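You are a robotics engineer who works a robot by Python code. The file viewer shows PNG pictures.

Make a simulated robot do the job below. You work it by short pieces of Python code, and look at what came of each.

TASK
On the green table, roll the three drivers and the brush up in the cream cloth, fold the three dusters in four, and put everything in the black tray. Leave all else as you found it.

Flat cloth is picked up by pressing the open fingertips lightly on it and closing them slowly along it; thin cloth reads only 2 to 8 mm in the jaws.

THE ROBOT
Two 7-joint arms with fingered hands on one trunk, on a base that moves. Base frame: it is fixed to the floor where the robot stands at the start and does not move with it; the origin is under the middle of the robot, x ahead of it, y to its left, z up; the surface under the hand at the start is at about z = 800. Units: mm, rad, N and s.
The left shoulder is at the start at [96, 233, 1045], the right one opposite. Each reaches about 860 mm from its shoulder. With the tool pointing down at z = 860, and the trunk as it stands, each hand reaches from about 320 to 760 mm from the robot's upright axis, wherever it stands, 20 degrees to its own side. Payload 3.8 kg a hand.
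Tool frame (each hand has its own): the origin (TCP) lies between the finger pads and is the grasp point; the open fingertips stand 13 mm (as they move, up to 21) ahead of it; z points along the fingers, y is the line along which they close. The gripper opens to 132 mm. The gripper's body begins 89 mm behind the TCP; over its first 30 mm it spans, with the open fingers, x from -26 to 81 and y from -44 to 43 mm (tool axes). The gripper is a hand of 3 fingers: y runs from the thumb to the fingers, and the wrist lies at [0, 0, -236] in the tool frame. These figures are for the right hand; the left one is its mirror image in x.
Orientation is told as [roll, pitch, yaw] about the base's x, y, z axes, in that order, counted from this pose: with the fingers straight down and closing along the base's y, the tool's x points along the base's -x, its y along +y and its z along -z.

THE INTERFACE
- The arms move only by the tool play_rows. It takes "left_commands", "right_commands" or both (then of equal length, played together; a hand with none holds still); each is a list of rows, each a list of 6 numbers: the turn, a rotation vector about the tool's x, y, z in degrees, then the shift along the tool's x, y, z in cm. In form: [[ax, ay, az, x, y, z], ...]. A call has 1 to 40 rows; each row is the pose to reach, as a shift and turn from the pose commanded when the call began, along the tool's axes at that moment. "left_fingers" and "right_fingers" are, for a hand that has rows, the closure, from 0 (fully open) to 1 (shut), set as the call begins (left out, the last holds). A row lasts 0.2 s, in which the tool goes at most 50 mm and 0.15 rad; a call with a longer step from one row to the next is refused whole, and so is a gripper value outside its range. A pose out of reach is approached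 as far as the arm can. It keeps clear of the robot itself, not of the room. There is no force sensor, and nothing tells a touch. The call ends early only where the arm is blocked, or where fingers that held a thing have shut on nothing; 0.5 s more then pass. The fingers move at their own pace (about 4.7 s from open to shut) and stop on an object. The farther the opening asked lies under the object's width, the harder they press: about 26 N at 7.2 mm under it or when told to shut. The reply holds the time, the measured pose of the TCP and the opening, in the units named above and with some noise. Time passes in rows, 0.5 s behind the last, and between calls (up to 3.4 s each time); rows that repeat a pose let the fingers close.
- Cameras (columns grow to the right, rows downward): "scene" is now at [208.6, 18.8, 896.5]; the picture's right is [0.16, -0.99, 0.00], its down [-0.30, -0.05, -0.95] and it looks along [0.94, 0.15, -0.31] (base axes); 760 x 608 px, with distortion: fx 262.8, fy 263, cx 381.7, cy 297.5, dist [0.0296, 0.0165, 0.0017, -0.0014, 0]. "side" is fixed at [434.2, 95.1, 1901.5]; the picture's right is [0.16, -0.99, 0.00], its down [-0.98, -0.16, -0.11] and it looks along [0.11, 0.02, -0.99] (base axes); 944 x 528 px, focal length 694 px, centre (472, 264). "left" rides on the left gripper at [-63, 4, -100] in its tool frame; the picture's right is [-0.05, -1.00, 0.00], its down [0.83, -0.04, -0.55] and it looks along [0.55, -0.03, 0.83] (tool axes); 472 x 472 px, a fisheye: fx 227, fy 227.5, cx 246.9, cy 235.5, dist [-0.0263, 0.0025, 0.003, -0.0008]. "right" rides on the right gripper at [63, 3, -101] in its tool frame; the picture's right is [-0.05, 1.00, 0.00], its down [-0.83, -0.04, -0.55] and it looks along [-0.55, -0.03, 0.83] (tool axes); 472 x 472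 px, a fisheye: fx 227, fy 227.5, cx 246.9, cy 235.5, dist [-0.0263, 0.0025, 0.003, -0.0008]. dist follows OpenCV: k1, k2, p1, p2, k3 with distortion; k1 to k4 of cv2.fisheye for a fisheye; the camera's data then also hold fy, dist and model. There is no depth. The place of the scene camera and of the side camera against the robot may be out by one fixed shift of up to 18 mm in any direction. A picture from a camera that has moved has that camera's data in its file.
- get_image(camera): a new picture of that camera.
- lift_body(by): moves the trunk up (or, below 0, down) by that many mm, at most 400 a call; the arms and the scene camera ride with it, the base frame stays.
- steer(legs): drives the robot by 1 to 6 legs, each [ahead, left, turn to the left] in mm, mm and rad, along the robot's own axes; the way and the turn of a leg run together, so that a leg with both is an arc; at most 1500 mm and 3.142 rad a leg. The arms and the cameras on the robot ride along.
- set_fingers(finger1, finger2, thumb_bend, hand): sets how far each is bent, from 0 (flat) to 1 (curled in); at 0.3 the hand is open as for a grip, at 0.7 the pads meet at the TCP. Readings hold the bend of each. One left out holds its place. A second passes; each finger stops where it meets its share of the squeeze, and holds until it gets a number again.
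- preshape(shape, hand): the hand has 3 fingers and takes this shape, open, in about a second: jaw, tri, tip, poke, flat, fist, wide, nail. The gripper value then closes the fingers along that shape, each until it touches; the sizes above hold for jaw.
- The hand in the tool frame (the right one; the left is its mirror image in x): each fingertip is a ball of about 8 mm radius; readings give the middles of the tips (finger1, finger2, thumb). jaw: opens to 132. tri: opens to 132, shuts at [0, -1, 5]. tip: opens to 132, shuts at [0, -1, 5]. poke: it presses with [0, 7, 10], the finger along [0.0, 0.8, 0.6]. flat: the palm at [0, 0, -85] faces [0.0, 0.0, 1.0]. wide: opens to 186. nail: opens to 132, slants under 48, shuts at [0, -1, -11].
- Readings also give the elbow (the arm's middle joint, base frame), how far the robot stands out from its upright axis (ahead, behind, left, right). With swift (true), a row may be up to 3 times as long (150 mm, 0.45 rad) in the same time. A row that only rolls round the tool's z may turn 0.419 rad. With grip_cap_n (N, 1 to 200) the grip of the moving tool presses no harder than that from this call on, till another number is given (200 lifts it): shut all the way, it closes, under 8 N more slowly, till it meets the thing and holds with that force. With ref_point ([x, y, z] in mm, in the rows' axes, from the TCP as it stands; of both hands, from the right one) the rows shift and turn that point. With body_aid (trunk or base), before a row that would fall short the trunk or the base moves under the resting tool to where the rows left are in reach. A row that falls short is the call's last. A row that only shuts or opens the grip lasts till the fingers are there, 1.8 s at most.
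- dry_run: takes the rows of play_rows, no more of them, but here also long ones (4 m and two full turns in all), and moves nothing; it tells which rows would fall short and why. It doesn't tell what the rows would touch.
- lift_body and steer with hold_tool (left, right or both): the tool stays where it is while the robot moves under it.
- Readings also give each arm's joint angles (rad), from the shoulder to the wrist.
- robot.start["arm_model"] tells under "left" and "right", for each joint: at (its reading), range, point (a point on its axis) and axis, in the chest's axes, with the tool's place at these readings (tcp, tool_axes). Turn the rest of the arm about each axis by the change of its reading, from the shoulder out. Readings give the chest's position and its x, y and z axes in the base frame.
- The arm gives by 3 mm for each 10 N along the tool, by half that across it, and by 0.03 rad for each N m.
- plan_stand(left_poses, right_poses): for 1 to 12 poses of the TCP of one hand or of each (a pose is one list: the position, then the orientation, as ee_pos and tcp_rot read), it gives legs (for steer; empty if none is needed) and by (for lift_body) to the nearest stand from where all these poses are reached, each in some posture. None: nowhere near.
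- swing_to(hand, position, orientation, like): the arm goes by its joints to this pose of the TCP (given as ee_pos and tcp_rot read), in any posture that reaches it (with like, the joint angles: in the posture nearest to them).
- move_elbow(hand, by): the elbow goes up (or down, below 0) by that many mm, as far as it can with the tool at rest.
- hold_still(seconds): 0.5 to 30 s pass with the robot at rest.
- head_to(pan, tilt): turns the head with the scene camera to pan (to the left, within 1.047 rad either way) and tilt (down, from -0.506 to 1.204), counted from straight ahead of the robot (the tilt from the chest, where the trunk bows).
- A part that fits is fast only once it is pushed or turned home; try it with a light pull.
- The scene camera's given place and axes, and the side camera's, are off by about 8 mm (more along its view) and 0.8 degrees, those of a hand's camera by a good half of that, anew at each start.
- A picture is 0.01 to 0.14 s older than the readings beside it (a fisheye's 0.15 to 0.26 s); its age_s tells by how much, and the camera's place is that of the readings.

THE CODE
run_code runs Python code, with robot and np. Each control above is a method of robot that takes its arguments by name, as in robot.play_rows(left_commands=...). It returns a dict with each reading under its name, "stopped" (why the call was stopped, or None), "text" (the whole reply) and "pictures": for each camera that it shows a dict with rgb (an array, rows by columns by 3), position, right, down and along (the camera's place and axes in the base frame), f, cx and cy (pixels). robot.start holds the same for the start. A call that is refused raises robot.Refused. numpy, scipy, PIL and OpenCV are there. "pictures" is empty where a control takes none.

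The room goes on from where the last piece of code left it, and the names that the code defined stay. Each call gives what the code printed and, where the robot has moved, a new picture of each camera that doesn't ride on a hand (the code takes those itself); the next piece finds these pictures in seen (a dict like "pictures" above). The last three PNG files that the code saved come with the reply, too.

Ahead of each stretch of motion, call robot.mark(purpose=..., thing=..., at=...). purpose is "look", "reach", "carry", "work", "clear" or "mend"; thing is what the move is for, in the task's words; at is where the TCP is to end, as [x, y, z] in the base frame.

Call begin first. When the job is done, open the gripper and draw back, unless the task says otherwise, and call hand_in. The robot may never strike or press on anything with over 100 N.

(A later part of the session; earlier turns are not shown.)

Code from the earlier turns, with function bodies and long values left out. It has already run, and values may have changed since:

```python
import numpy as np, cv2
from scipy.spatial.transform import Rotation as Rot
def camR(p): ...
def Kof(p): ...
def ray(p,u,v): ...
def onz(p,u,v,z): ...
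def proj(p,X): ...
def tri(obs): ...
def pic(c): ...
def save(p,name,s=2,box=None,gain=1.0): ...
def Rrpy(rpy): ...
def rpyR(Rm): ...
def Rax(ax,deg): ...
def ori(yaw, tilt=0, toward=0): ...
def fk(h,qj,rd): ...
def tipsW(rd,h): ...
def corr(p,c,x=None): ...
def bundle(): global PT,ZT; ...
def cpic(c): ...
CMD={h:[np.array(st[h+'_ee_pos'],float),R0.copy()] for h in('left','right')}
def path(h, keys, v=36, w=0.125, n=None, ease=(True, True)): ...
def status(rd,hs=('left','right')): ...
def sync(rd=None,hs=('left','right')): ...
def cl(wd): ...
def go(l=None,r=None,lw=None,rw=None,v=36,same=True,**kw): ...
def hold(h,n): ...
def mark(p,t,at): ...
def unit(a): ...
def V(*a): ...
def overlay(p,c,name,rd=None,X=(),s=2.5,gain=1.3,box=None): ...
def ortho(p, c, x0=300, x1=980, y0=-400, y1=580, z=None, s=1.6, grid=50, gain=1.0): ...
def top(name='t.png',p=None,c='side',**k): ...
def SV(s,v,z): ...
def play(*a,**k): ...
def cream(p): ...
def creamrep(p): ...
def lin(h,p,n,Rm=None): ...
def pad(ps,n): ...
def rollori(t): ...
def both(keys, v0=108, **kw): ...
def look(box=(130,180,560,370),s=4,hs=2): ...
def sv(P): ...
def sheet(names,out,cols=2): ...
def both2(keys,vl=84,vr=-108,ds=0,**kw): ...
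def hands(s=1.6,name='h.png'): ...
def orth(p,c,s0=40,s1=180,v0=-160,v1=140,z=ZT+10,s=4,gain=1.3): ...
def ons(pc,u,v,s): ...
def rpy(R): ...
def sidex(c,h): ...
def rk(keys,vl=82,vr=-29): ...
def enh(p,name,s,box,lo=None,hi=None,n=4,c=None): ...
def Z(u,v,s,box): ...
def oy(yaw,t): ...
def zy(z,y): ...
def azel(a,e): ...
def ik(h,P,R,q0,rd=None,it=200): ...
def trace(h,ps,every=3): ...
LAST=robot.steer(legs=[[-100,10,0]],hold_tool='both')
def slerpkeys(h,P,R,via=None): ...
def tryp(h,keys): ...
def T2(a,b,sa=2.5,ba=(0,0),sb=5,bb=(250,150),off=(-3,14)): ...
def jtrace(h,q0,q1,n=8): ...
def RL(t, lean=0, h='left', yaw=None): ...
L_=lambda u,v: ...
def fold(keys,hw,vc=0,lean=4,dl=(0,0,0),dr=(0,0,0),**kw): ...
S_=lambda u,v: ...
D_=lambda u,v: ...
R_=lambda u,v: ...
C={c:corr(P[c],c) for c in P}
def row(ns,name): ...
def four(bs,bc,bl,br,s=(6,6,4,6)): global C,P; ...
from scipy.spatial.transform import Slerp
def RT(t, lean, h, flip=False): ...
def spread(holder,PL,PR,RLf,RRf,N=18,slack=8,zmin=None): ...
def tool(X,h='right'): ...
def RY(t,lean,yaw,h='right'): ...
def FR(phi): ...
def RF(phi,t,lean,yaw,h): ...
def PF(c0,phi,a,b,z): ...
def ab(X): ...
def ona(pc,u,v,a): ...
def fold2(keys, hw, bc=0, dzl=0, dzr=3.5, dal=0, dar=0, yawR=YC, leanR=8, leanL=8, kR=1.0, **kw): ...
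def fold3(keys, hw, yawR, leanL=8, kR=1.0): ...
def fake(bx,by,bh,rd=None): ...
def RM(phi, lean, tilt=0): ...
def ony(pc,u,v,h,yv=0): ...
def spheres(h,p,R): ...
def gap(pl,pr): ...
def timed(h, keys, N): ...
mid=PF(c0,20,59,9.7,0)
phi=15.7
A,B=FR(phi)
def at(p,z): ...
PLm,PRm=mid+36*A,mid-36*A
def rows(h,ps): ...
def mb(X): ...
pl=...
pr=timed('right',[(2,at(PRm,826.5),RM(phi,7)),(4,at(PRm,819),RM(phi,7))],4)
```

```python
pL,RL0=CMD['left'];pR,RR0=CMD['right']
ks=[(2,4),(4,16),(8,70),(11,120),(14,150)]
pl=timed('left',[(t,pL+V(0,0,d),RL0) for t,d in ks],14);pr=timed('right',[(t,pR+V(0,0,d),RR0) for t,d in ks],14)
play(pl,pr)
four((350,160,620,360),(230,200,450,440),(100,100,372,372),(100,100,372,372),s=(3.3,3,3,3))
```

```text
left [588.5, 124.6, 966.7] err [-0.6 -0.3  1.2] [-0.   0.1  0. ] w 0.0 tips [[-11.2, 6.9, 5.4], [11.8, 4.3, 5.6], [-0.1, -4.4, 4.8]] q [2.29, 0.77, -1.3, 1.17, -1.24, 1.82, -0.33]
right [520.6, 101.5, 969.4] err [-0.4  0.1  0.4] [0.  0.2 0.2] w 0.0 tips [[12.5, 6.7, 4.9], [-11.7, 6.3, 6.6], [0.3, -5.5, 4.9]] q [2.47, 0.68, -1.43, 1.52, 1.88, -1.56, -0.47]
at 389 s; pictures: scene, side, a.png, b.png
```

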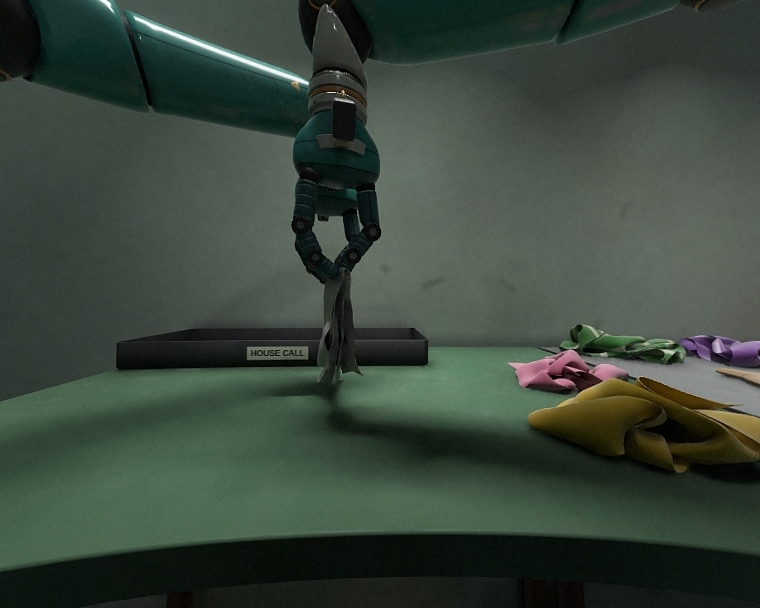

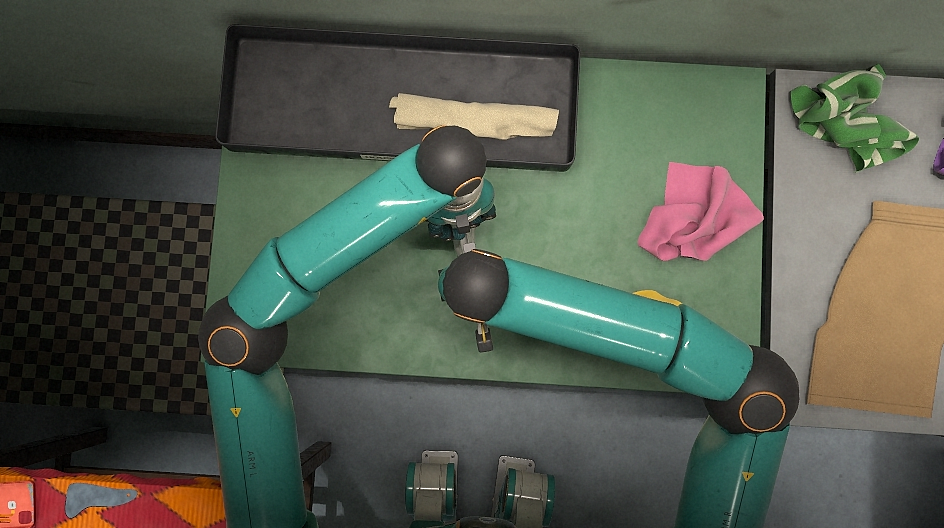

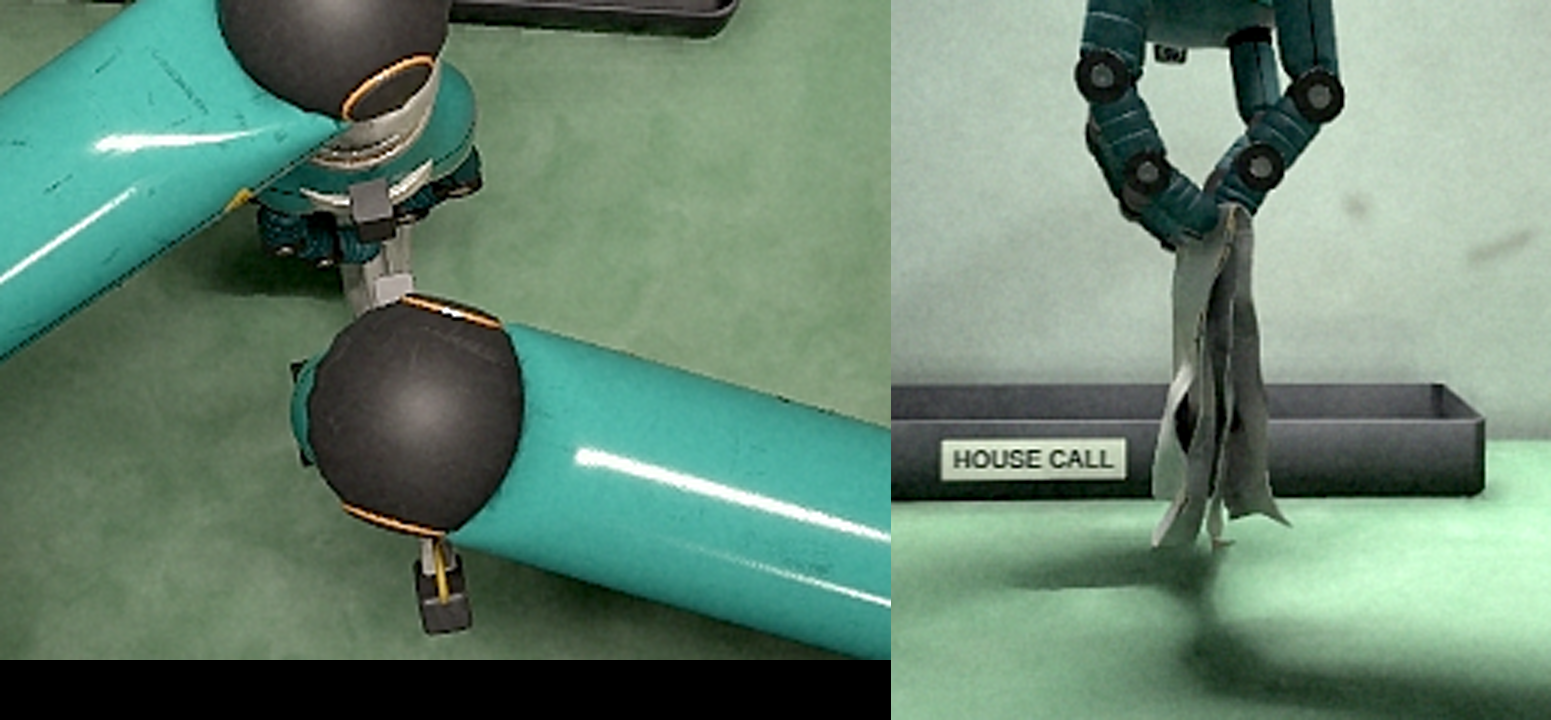

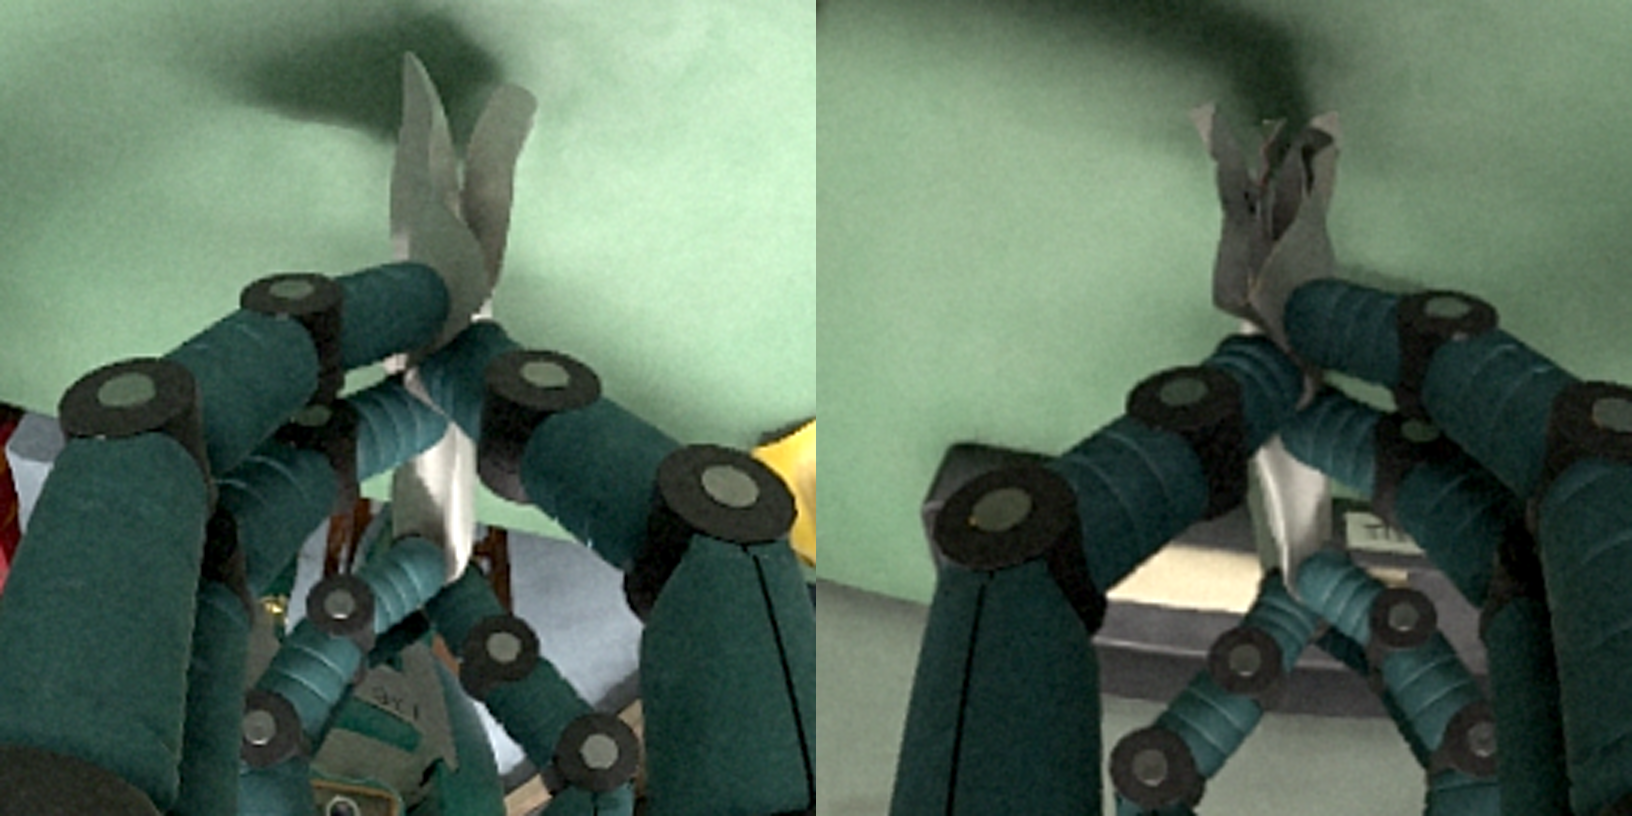

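```python
print(tri([(C['scene'],*Z(1157-891,546,3,(230,200))),(C['right'],*Z(1338-816,112,3,(100,100)))]))
print(tri([(C['scene'],*Z(1292-891,525,3,(230,200))),(C['right'],*Z(1192-816,110,3,(100,100)))]))
def pairM(s,v,z,tilt,ph=0,lean=11,sp=36):
    A_,B_=FR(ph);c=SV(s,v,z)
    return (c+sp*A_,RM(ph,lean-7,tilt)),(c-sp*A_+V(0,0,3.5),RM(ph,lean+7,tilt))
ST=(137,146,0.145);rd=fake(*ST)
qL=LAST['left_joint angles'];qR=LAST['right_joint angles']
for s,v,z,t in((345,365,992,22),(385,390,975,27),(394,398,945,28),(394,392,930,28),(394,360,915,28),(394,320,880,30),(394,290,830,32),(394,270,850,32)):
    L_,R_=pairM(s,v,z,t)
    a,e1,p1=ik('left',*L_,qL,rd);b,e2,p2=ik('right',*R_,qR,rd)
    print(s,v,z,'L',np.round(a,2),'%.3f'%e1,'R',np.round(b,2),'%.3f'%e2,'elbows',np.round(p1[3]),np.round(p2[3]),gap([L_],[R_]))
c,r=spheres('left',*pairM(394,290,830,32)[0]);print('left max s',max(sv(x)[0]+y for x,y in zip(c,r)))
c,r=spheres('right',*pairM(394,290,830,32)[1]);print([(np.round(sv(x)).tolist(),y) for x,y in zip(c,r) if x[2]-y<870])
```

```text
(array([499.4, 113.7, 849. ]), [1.019270261674877, 1.0192702616749434])
(array([511.2,  68.8, 853.5]), [1.5758381008937268, 1.5758381008937872])
345 365 992 L [ 2.4  0.9 -1.5  1.1 -1.6  1.9 -1. ] 0.000 R [ 2.5  0.2 -1.4  0.8  1.7 -1.2 -0.2] 0.000 elbows [ 474.  518. 1155.] [ 513.  104. 1156.] [12]
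385 390 975 L [ 2.3  0.8 -1.6  0.8 -1.7  1.8 -1.2] 0.000 R [ 2.5  0.  -1.4  0.5  1.8 -1.2 -0.5] 0.000 elbows [ 494.  481. 1140.] [ 493.  144. 1124.] [12]
394 398 945 L [ 2.3  0.7 -1.6  0.8 -1.7  1.8 -1.2] 0.000 R [ 2.4 -0.  -1.4  0.3  1.8 -1.1 -0.5] 0.000 elbows [ 499.  480. 1124.] [ 485.  158. 1103.] [12]
394 392 930 L [ 2.3  0.7 -1.6  0.8 -1.7  1.8 -1.2] 0.000 R [ 2.4  0.  -1.4  0.5  1.7 -1.1 -0.4] 0.000 elbows [ 500.  480. 1117.] [ 505.  137. 1100.] [12]
394 360 915 L [ 2.3  0.7 -1.6  0.8 -1.7  1.8 -1.1] 0.000 R [ 2.3  0.2 -1.4  0.8  1.7 -1.  -0.3] 0.000 elbows [ 507.  462. 1110.] [ 540.   87. 1102.] [12]
394 320 880 L [ 2.2  0.6 -1.6  0.7 -1.7  1.7 -1.1] 0.000 R [ 2.2  0.4 -1.5  1.1  1.6 -0.9 -0.2] 0.000 elbows [ 516.  430. 1091.] [ 568.   31. 1088.] [12]
394 290 830 L [ 2.2  0.4 -1.7  0.6 -1.8  1.7 -1. ] 0.000 R [ 2.1  0.5 -1.5  1.3  1.5 -0.8 -0.1] 0.000 elbows [ 521.  396. 1059.] [ 580.   -7. 1062.] [12]
394 270 850 L [ 2.2  0.4 -1.7  0.5 -1.7  1.7 -1.1] 0.000 R [ 2.2  0.6 -1.5  1.4  1.5 -0.8 -0.1] 0.000 elbows [ 521.  373. 1066.] [ 583.  -28. 1074.] [12]
left max s 519.9
[([348.0, 315.0, 841.0], np.float64(10.0)), ([370.0, 311.0, 848.0], np.float64(10.0)), ([359.0, 270.0, 818.0], np.float64(10.0)), ([346.0, 224.0, 835.0], np.float64(13.0)), ([336.0, 219.0, 868.0], np.float64(12.0))]
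at 389 s; pictures: none, as the robot has not moved
```

```python
def segd(p0,p1,q0,q1):
    a=np.linspace(0,1,25)[:,None];return np.linalg.norm((p0+a*(p1-p0))[:,None]-(q0+a*(q1-q0))[None],axis=2).min()
def pairM(s,v,z,tl,tr,ll=11,lr=16,ph=0,sp=36):
    A_,B_=FR(ph);c=SV(s,v,z)
    return (c+sp*A_,RM(ph,ll,tl)),(c-sp*A_+V(0,0,3.5),RM(ph,lr,tr))
def chk(L_,R_,rd,qL,qR):
    a,e1,p1=ik('left',*L_,qL,rd);b,e2,p2=ik('right',*R_,qR,rd)
    wl=L_[0]-236*L_[1][:,2];wr=R_[0]-236*R_[1][:,2]
    d=min(segd(p1[3],wl,p2[3],wr),segd(p1[3],wl,wr,R_[0]-100*R_[1][:,2]),segd(p2[3],wr,wl,L_[0]-100*L_[1][:,2]))
    return 'Lq4 %.2f q6 %.2f e %.3f | Rq4 %.2f e %.3f | arms %d hands %d'%(a[3],a[5],e1,b[3],e2,d,gap([L_],[R_])[0])
for ST in((137,146,0.145),(140,155,0.17),(140,160,0.20)):
    rd=fake(*ST);print(ST)
    for k in((345,375,992,6,30),(392,402,960,8,32),(394,404,930,8,32),(394,368,915,9,32),(394,325,880,10,32),(394,292,828,12,34),(394,270,850,10,32)):
        print('  ',k,chk(*pairM(*k),rd,qL,qR))
```

```text
(137, 146, 0.145)
   (345, 375, 992, 6, 30) Lq4 1.23 q6 1.72 e 0.000 | Rq4 0.93 e 0.000 | arms 112 hands 12
   (392, 402, 960, 8, 32) Lq4 0.96 q6 1.64 e 0.000 | Rq4 0.41 e 0.000 | arms 104 hands 12
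   (394, 404, 930, 8, 32) Lq4 1.00 q6 1.59 e 0.000 | Rq4 0.45 e 0.000 | arms 106 hands 12
   (394, 368, 915, 9, 32) Lq4 1.04 q6 1.58 e 0.000 | Rq4 0.83 e 0.000 | arms 109 hands 12
   (394, 325, 880, 10, 32) Lq4 1.07 q6 1.54 e 0.000 | Rq4 1.09 e 0.000 | arms 111 hands 13
   (394, 292, 828, 12, 34) Lq4 1.07 q6 1.48 e 0.000 | Rq4 1.26 e 0.000 | arms 115 hands 13
   (394, 270, 850, 10, 32) Lq4 1.04 q6 1.51 e 0.000 | Rq4 1.31 e 0.000 | arms 115 hands 13
(140, 155, 0.17)
   (345, 375, 992, 6, 30) Lq4 1.22 q6 1.71 e 0.000 | Rq4 1.05 e 0.000 | arms 112 hands 12
   (392, 402, 960, 8, 32) Lq4 0.95 q6 1.64 e 0.000 | Rq4 0.67 e 0.000 | arms 104 hands 12
   (394, 404, 930, 8, 32) Lq4 0.99 q6 1.59 e 0.000 | Rq4 0.70 e 0.000 | arms 107 hands 12
   (394, 368, 915, 9, 32) Lq4 1.02 q6 1.58 e 0.000 | Rq4 0.96 e 0.000 | arms 109 hands 12
   (394, 325, 880, 10, 32) Lq4 1.05 q6 1.54 e 0.000 | Rq4 1.19 e 0.000 | arms 111 hands 13
   (394, 292, 828, 12, 34) Lq4 1.04 q6 1.48 e 0.000 | Rq4 1.34 e 0.000 | arms 115 hands 13
   (394, 270, 850, 10, 32) Lq4 1.01 q6 1.51 e 0.000 | Rq4 1.40 e 0.000 | arms 115 hands 13
(140, 160, 0.2)
   (345, 375, 992, 6, 30) Lq4 1.18 q6 1.71 e 0.000 | Rq4 1.13 e 0.000 | arms 112 hands 12
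   (392, 402, 960, 8, 32) Lq4 0.89 q6 1.64 e 0.000 | Rq4 0.80 e 0.000 | arms 104 hands 12
   (394, 404, 930, 8, 32) Lq4 0.93 q6 1.59 e 0.000 | Rq4 0.82 e 0.000 | arms 106 hands 12
   (394, 368, 915, 9, 32) Lq4 0.97 q6 1.58 e 0.000 | Rq4 1.05 e 0.000 | arms 108 hands 12
   (394, 325, 880, 10, 32) Lq4 0.99 q6 1.54 e 0.000 | Rq4 1.26 e 0.000 | arms 111 hands 13
   (394, 292, 828, 12, 34) Lq4 0.97 q6 1.48 e 0.000 | Rq4 1.41 e 0.000 | arms 114 hands 13
   (394, 270, 850, 10, 32) Lq4 0.94 q6 1.51 e 0.000 | Rq4 1.46 e 0.000 | arms 114 hands 13
at 389 s; pictures: none, as the robot has not moved
```

```python
def back(pose,ST):
    x,y,h=LAST['robot x, y, heading'];Rz=Rax([0,0,1],np.degrees(h-ST[2]))
    return Rz@(pose[0]-V(ST[0],ST[1],0))+V(x,y,0),Rz@pose[1]
def leg(ST):
    x,y,h=LAST['robot x, y, heading'];d=ST[2]-h;c=Rax([0,0,1],-np.degrees(h+d/2))@V(ST[0]-x,ST[1]-y,0)
    return [float(c[0]),float(c[1]),float(d)]
def blend(L1,R1,N,lift=0):
    # both hands as one body: centre and joining line are interpolated
    c0_=(CMD['left'][0]+CMD['right'][0])/2;d0=(CMD['left'][0]-CMD['right'][0])/2;c1=(L1[0]+R1[0])/2;d1=(L1[0]-R1[0])/2;pl=[];pr=[]
    for i in range(1,N+1):
        u=i/N;e=0.3*u+0.7*(3*u*u-2*u**3);c=c0_+(c1-c0_)*e;c[2]+=lift*np.sin(np.pi*e)
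        d=d0+(d1-d0)*e;d*=(np.linalg.norm(d0)*(1-e)+np.linalg.norm(d1)*e)/np.linalg.norm(d)
        pl.append((c+d,Slerp([0,1],Rot.from_matrix([CMD['left'][1],L1[1]]))(e).as_matrix()));pr.append((c-d,Slerp([0,1],Rot.from_matrix([CMD['right'][1],R1[1]]))(e).as_matrix()))
    return pl,pr
ST=(135,145,0.19)
L_,R_=[back(p,ST) for p in pairM(335,365,992,10,27,ll=6,lr=13)]
print(np.round(sv(L_[0])),np.round(sv(R_[0])),leg(ST))
pl,pr=blend(L_,R_,10,lift=6)
for i in range(0,10,2): print(chk(pl[i],pr[i],LAST,qL,qR))
o=play(pl,pr,dry=True)
```

```text
[280. 175. 992.] [208. 183. 996.] [124.70635662400183, 112.98962172503845, 0.109]
Lq4 1.16 q6 1.83 e 0.000 | Rq4 1.49 e 0.000 | arms 111 hands 12
Lq4 1.13 q6 1.85 e 0.000 | Rq4 1.39 e 0.000 | arms 106 hands 11
Lq4 1.11 q6 1.86 e 0.000 | Rq4 1.26 e 0.000 | arms 100 hands 13
Lq4 1.09 q6 1.84 e 0.000 | Rq4 1.12 e 0.000 | arms 95 hands 16
Lq4 1.08 q6 1.81 e 0.000 | Rq4 1.01 e 0.000 | arms 92 hands 16
every row is in reach
left fingertips at the last pose, as now bent (base frame): [[674.0, 288.0, 990.0], [651.0, 287.0, 986.0], [662.0, 277.0, 987.0]]
right fingertips at the last pose, as now bent (base frame): [[579.0, 292.0, 993.0], [603.0, 289.0, 995.0], [590.0, 280.0, 989.0]]
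at 389 s; pictures: scene, side
```

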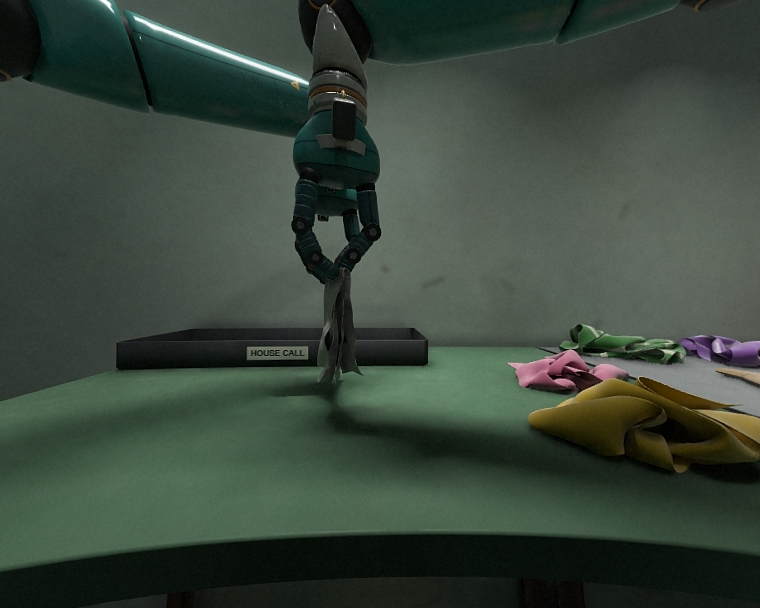

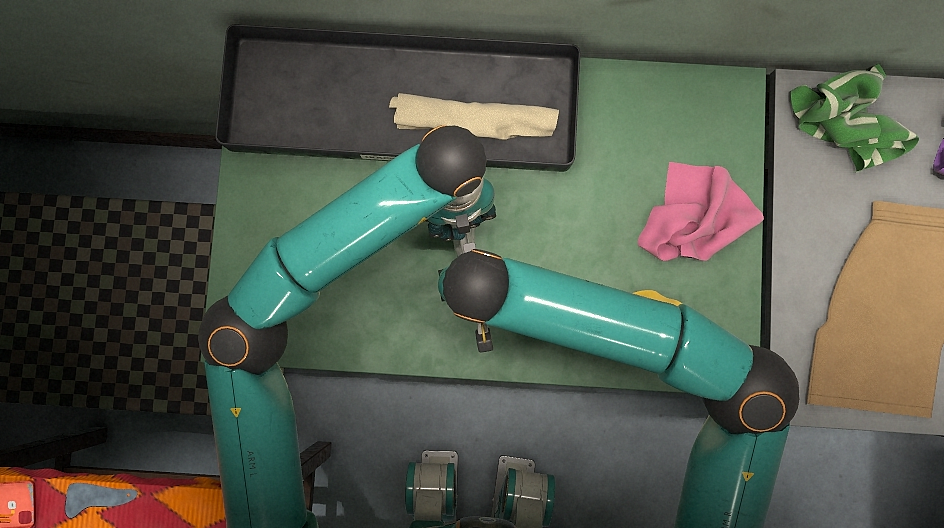

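```python
mark('carry','white duster',SV(430,292,828));play(pl,pr)
four((250,100,520,300),(130,180,350,420),(100,100,372,372),(100,100,372,372),s=(3.3,3,3,3))
```

```text
left [661.9, 281.0, 992.2] err [-0.1  0.3  0.2] [ 0.2 -0.2  0. ] w 0.0 tips [[-11.2, 6.9, 5.4], [11.8, 4.3, 5.6], [-0.1, -4.4, 4.8]] q [2.32, 0.94, -1.38, 1.09, -1.55, 1.81, -1.05]
right [589.0, 283.2, 995.4] err [-1.   0.3 -0.1] [ 0.  -0.  -0.1] w 0.0 tips [[12.5, 6.7, 4.9], [-11.9, 5.1, 6.3], [0.1, -4.5, 5.1]] q [2.44, 0.33, -1.35, 0.99, 1.75, -1.21, -0.18]
at 393 s; pictures: scene, side, a.png, b.png
```

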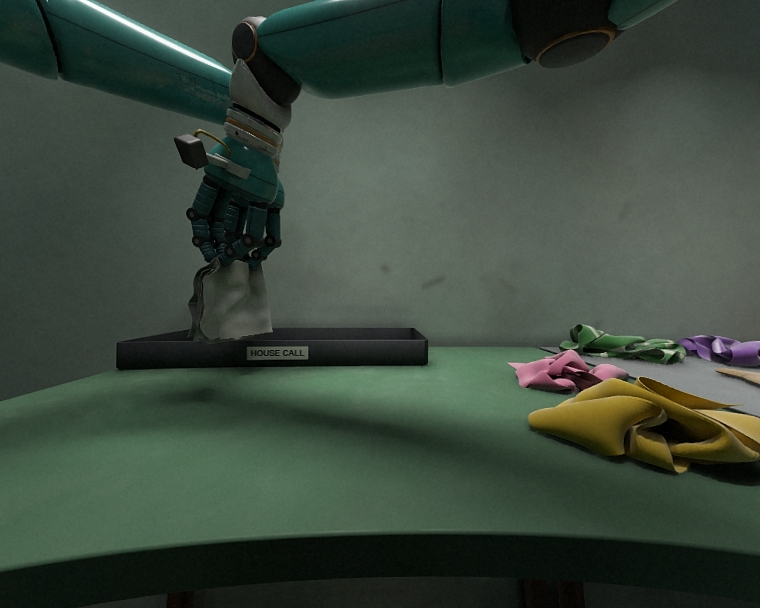

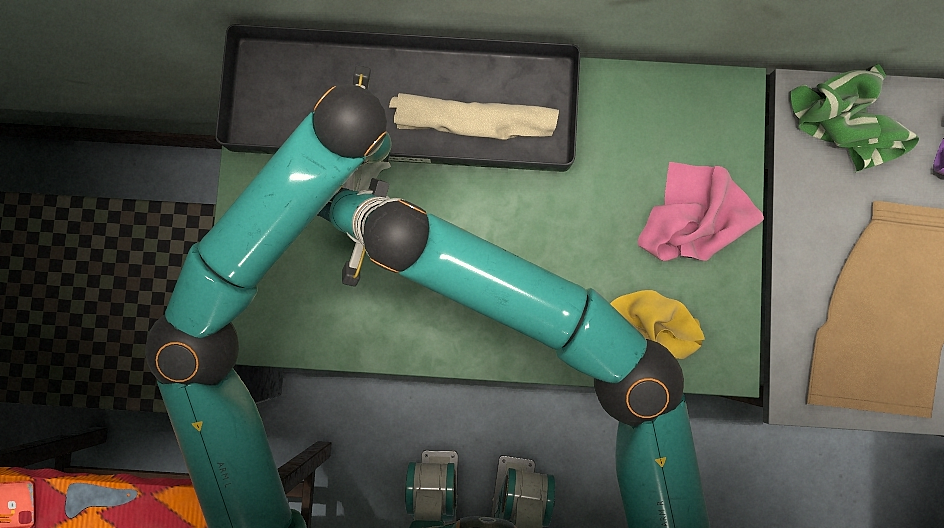

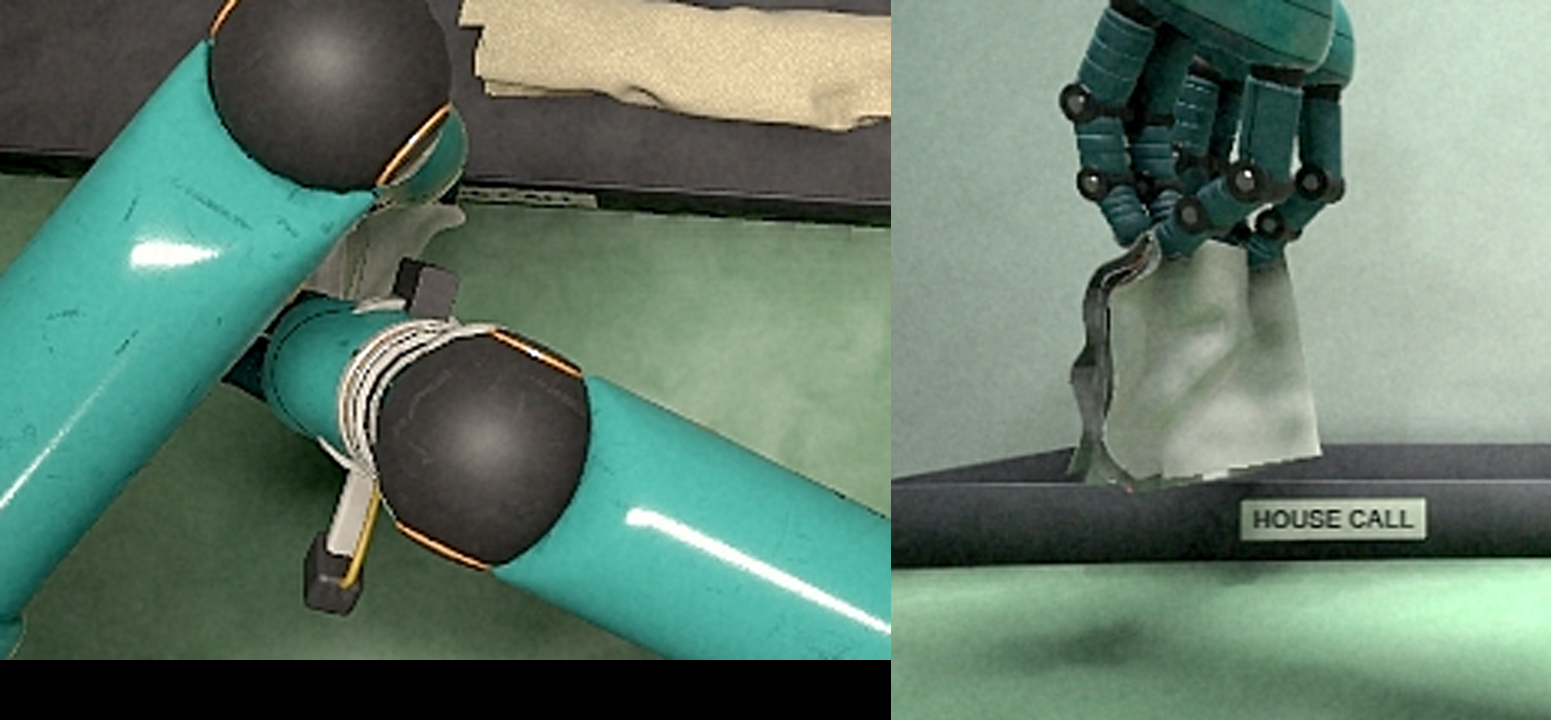

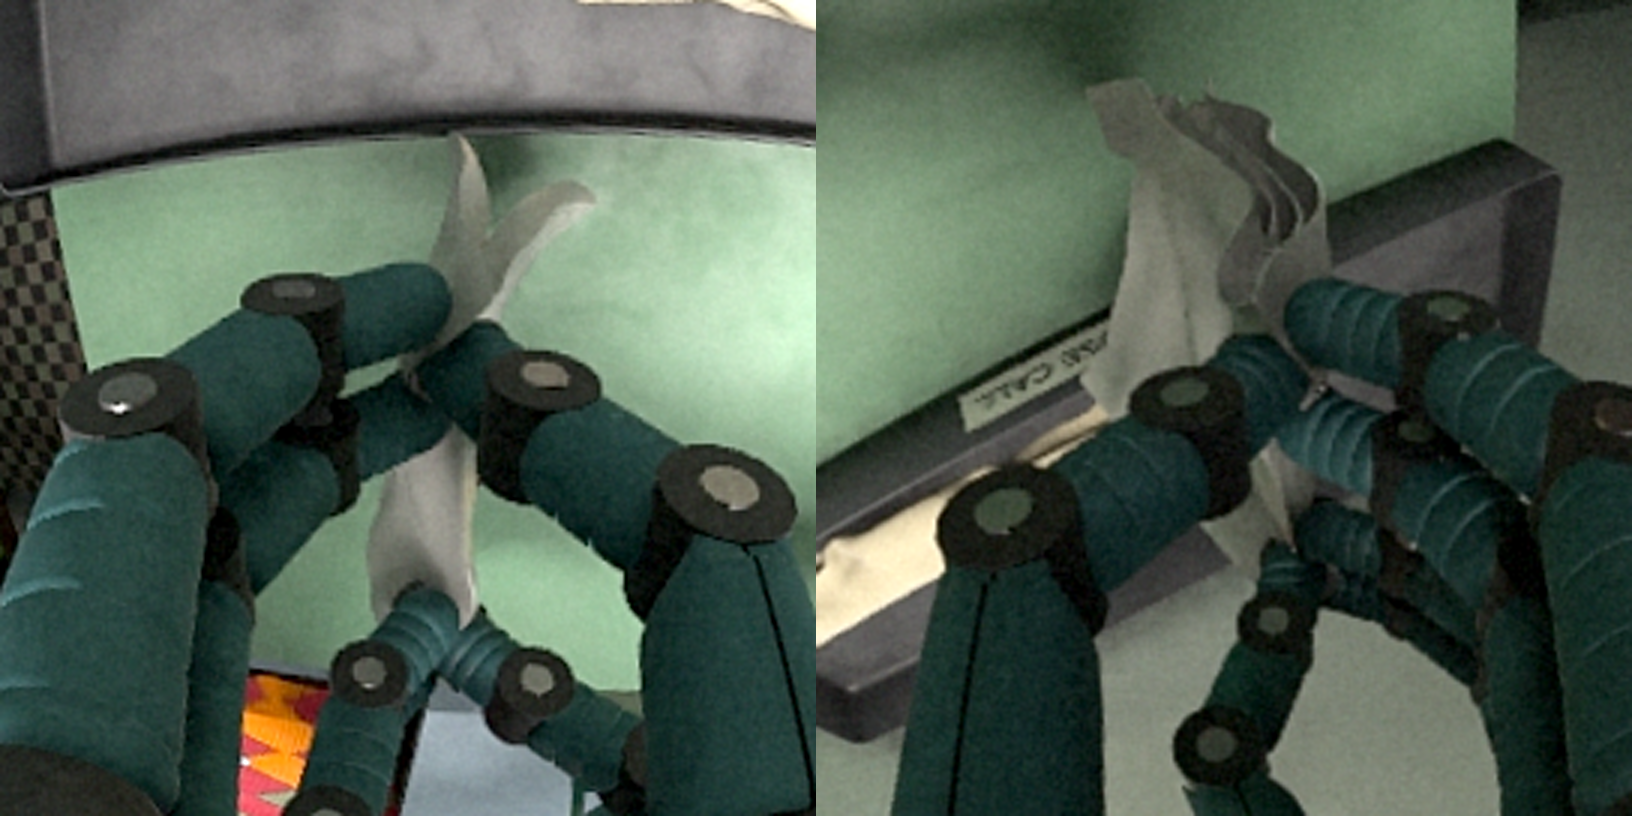

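```python
o=robot.steer(legs=[leg(ST)]);LAST=o;sync(LAST);print(o['stopped'],o['robot x, y, heading'],o['stands out'],np.round(sv(CMD['left'][0])),np.round(sv(CMD['right'][0])))
```

```text
stopped in leg 1: the robot was blocked (the scanner: something stands in the base's way); the commanded pose is now the measured one [130.0, 135.2, 0.174] [730.0, 280.0, 410.0, 300.0] [368. 347. 992.] [296. 348. 995.]
at 399 s; pictures: scene, side
```

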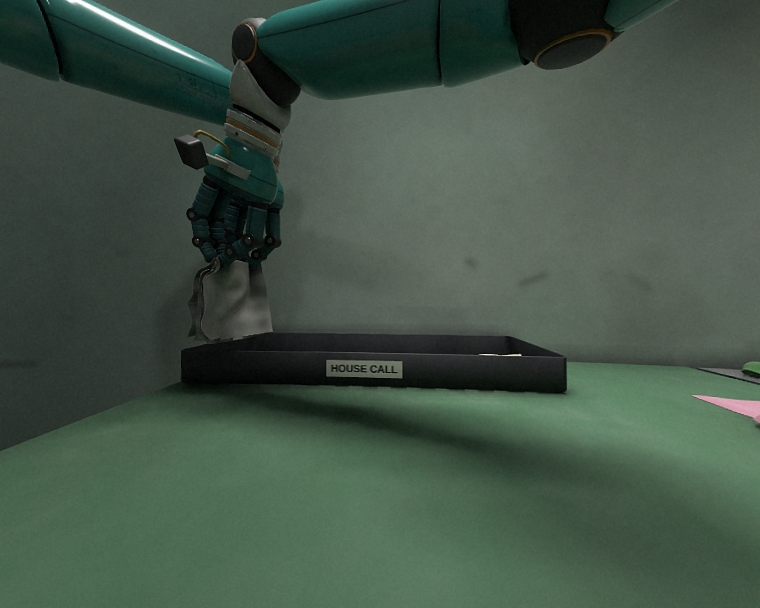

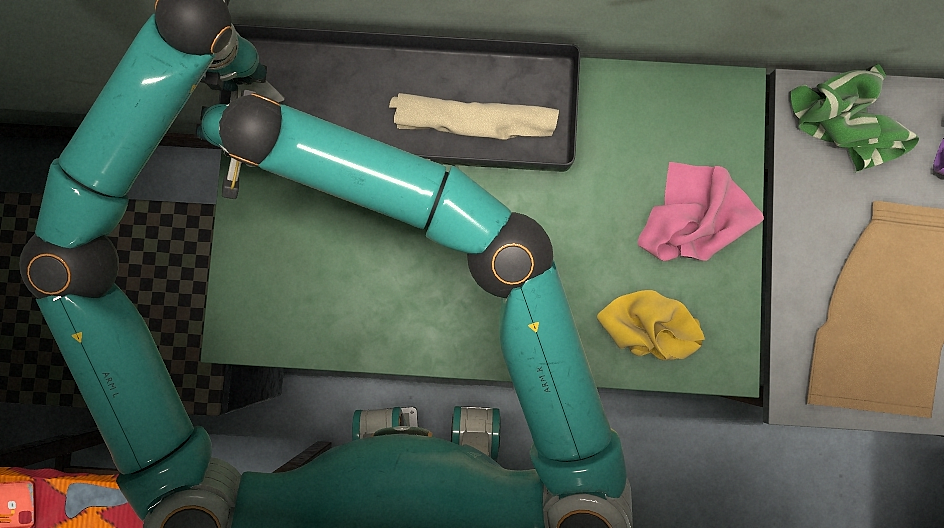

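```python
Cold=C;cs=cpic('scene')
for a,b in(((385,269),(471,262)),((432,282),(534,279))):
    X,r=tri([(Cold['scene'],*a),(cs,*b)]);print('wall',np.round(sv(X)),r)
print(LAST['text'][:200]);print(LAST['chest position'])
qL=LAST['left_joint angles'];qR=LAST['right_joint angles']
def pairM(s,v,z,tl,tr,ll=11,lr=16,ph=0,sp=36,yl=0,yr=0):
    A_,B_=FR(ph);c=SV(s,v,z)
    return (c+sp*A_,RM(ph,ll,tl)@Rax([0,0,1],-yl)),(c-sp*A_+V(0,0,3.5),RM(ph,lr,tr)@Rax([0,0,1],-yr))
for k in((392,400,960,12,32),(392,402,930,12,32),(394,368,915,12,32),(394,325,880,13,32),(394,292,828,14,33)):
    for ll,lr in((6,16),(8,14)):
        print('  ',k,chk(*pairM(*k,ll=ll,lr=lr,yl=15,yr=-8),LAST,qL,qR))
print(np.round(pairM(0,0,0,0,0,0,0,yl=15)[0][1][:,1],2))
four((170,0,400,200),(130,180,350,420),(100,100,372,372),(100,100,372,372),s=(3.3,3,3,3))
```

```text
wall [ 536.  -56. 1012.] [1.3720445162126031, 1.372044516212434]
wall [ 523. -181.  975.] [0.3201434233554393, 0.32014342335539614]
clock: 398.7
left_ee_pos: [736.5, 459.2, 992.5]
left_tcp_rot: [0.178, -0.104, 0.05]
left_grip_width: 0.0
left_shape: jaw
left_bend: [0.71, 0.71, 0.7]
left_fingertips: [[-11.2, 6.9, 5.4], [11.8, 4.3, 5
[177.4, 143.2, 1034.9]
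   (392, 400, 960, 12, 32) Lq4 0.57 q6 1.71 e 0.000 | Rq4 0.23 e 0.000 | arms 78 hands 10
   (392, 400, 960, 12, 32) Lq4 0.69 q6 1.69 e 0.000 | Rq4 0.29 e 0.019 | arms 82 hands 6
   (392, 402, 930, 12, 32) Lq4 0.67 q6 1.67 e 0.000 | Rq4 0.39 e 0.000 | arms 85 hands 10
   (392, 402, 930, 12, 32) Lq4 0.77 q6 1.64 e 0.000 | Rq4 0.19 e 0.005 | arms 88 hands 6
   (394, 368, 915, 12, 32) Lq4 0.70 q6 1.66 e 0.000 | Rq4 0.78 e 0.000 | arms 92 hands 10
   (394, 368, 915, 12, 32) Lq4 0.79 q6 1.63 e 0.000 | Rq4 0.72 e 0.000 | arms 93 hands 6
   (394, 325, 880, 13, 32) Lq4 0.74 q6 1.62 e 0.000 | Rq4 1.06 e 0.000 | arms 99 hands 10
   (394, 325, 880, 13, 32) Lq4 0.83 q6 1.59 e 0.000 | Rq4 1.01 e 0.000 | arms 97 hands 6
   (394, 292, 828, 14, 33) Lq4 0.74 q6 1.56 e 0.000 | Rq4 1.22 e 0.000 | arms 106 hands 10
   (394, 292, 828, 14, 33) Lq4 0.83 q6 1.53 e 0.000 | Rq4 1.18 e 0.000 | arms 103 hands 6
[-0.3  0.9  0. ]
at 399 s; pictures: a.png, b.png
```

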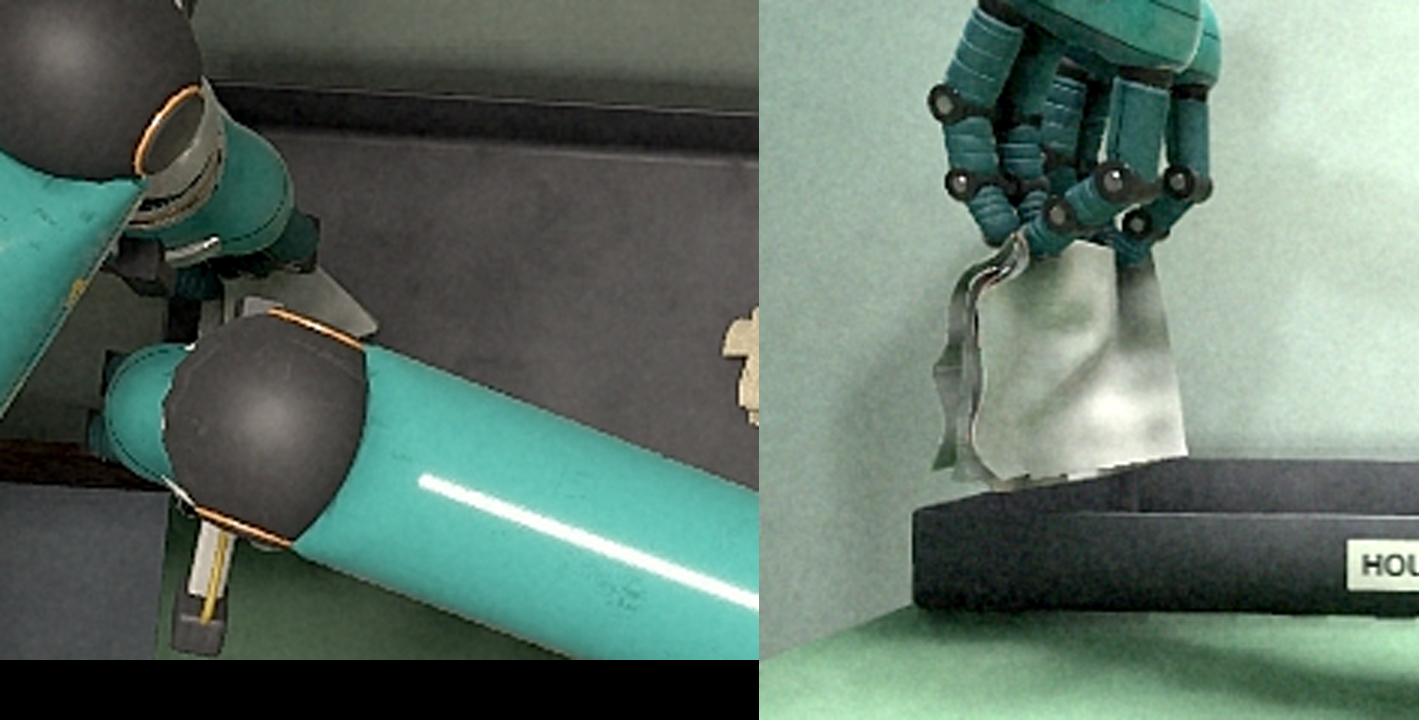

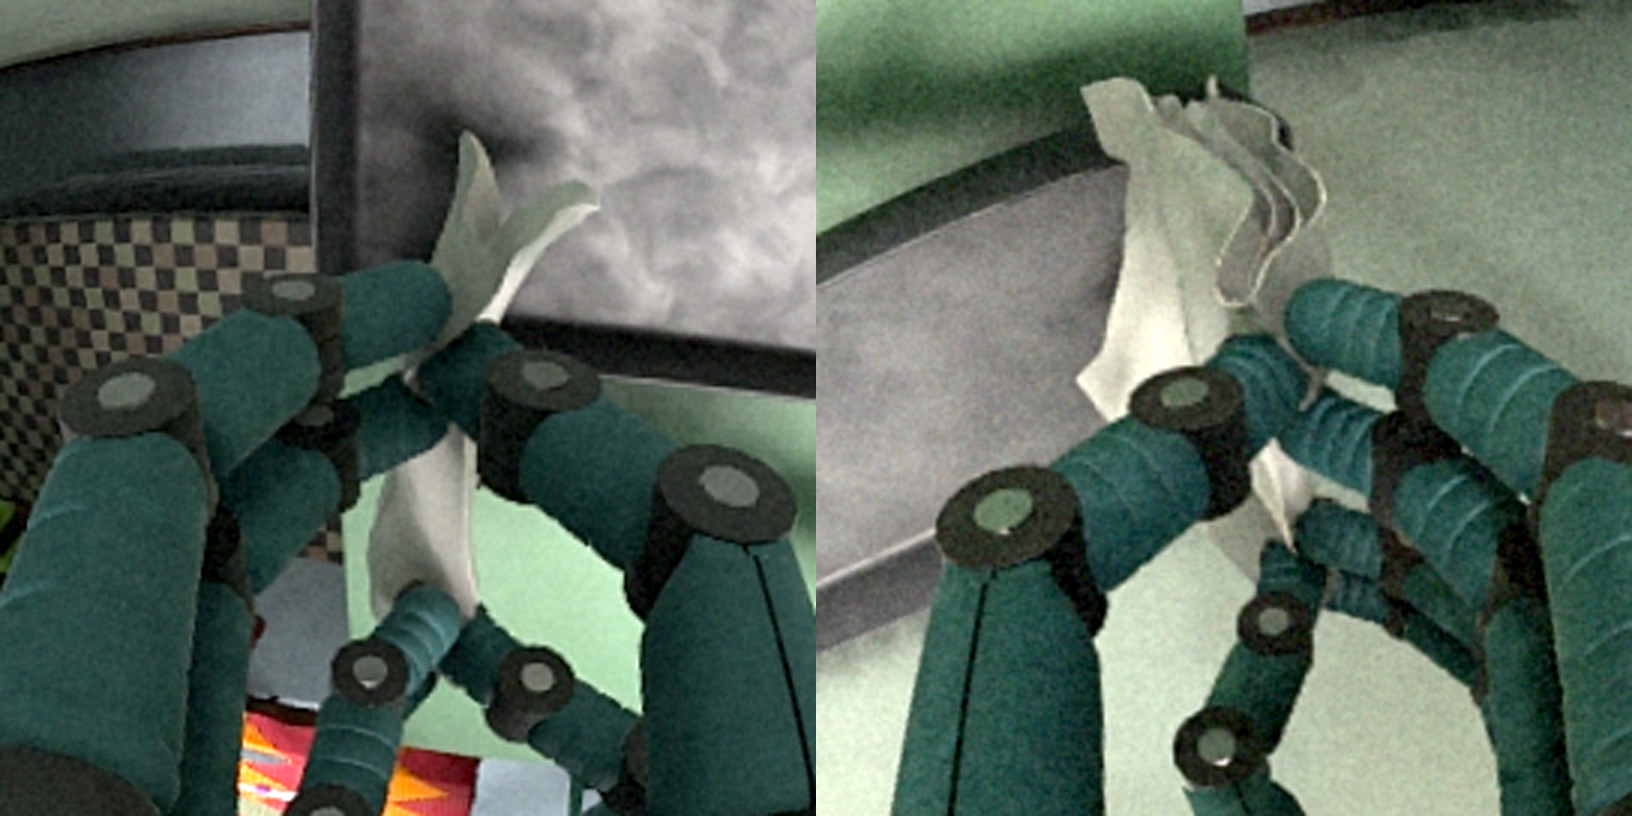

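```python
sc=lambda u,v:(C['scene'],*Z(u-759,v,3,(130,180)));lc=lambda u,v:(C['left'],*Z(u,v,3,(100,100)));rc=lambda u,v:(C['right'],*Z(u-816,v,3,(100,100)))
for n,ob in(('far right',[sc(1187,456),lc(598,207),rc(1078,380)]),('near right',[sc(1005,492),rc(1080,86)]),('near left',[sc(932,470),rc(1213,78)])):
    X,r=tri(ob);print(n,np.round(sv(X)),np.round(r,1))
print('far left',[np.round(sv(onz(*lc(467,130),z))) for z in(865,875)])
for uv,z in(((312,100),852),((312,300),852),((355,100),808),((700,335),808),((700,390),852)): print('tray',uv,np.round(sv(onz(*lc(*uv),z))))
print('roll end',[np.round(sv(onz(C['side'],u+2,v+1.2,820))) for u,v in((389,104),(394,127),(397,94))])
```

```text
far right [381. 318. 876.] [1.3 1.4 2.6]
near right [274. 345. 874.] [1.9 1.9]
near left [280. 383. 883.] [2. 2.]
far left [array([402., 362., 865.]), array([402., 361., 875.])]
tray (312, 100) [410. 423. 852.]
tray (312, 300) [330. 423. 852.]
tray (355, 100) [409. 419. 808.]
tray (700, 335) [318. 257. 808.]
tray (700, 390) [310. 264. 852.]
roll end [array([402., 161., 820.]), array([365., 150., 820.]), array([420., 150., 820.])]
at 399 s; pictures: none, as the robot has not moved
```

```python
def pairpath(keys,N=None):
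    # keys: (row, left pose, right pose)
    N=N or int(np.ceil(keys[-1][0]))
    return timed('left',[(k[0],*k[1]) for k in keys],N),timed('right',[(k[0],*k[2]) for k in keys],N)
ks=[(4,*pairM(380,368,989,11,30,6,15,yl=8,yr=-3)),(7,*pairM(392,386,964,12,31,5,16,yl=14,yr=-5)),(10,*pairM(393,392,942,12,31,5,16,yl=16,yr=-6))]
pl,pr=pairpath(ks)
for i in range(1,10,2): print(chk(pl[i],pr[i],LAST,qL,qR))
c,r=spheres('left',*pl[-1]);print('left max s',max(sv(x)[0]+y for x,y in zip(c,r)))
o=play(pl,pr,dry=True)
if 'every row' in o['text']:
    play(pl,pr);four((170,0,400,200),(150,200,370,420),(100,60,372,332),(100,100,372,372),s=(3.3,3,3,3))
```

```text
Lq4 0.85 q6 1.79 e 0.000 | Rq4 0.81 e 0.000 | arms 87 hands 17
Lq4 0.65 q6 1.77 e 0.000 | Rq4 0.65 e 0.000 | arms 80 hands 19
Lq4 0.51 q6 1.75 e 0.000 | Rq4 0.51 e 0.000 | arms 73 hands 16
Lq4 0.52 q6 1.72 e 0.000 | Rq4 0.45 e 0.000 | arms 74 hands 14
Lq4 0.56 q6 1.70 e 0.000 | Rq4 0.45 e 0.000 | arms 77 hands 12
left max s 513.3
every row is in reach
left fingertips at the last pose, as now bent (base frame): [[803.0, 520.0, 940.0], [781.0, 510.0, 935.0], [795.0, 505.0, 936.0]]
right fingertips at the last pose, as now bent (base frame): [[711.0, 513.0, 944.0], [735.0, 508.0, 946.0], [723.0, 501.0, 939.0]]
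left [793.5, 508.4, 941.7] err [ 0.  -0.1 -0.3] [ 0.1 -0.2 -0.2] w 0.0 tips [[-11.2, 6.9, 5.4], [11.8, 4.3, 5.6], [-0.1, -4.4, 4.8]] q [2.26, 0.74, -1.43, 0.59, -1.64, 1.7, -1.08]
right [722.0, 502.7, 945.3] err [ 0.3 -0.1 -0.2] [-0.1  0.1  0.1] w 0.0 tips [[12.5, 6.7, 4.9], [-11.9, 5.1, 6.3], [0.1, -4.5, 5.1]] q [2.37, 0.05, -1.3, 0.44, 1.72, -1.1, -0.4]
at 402 s; pictures: scene, side, a.png, b.png
```

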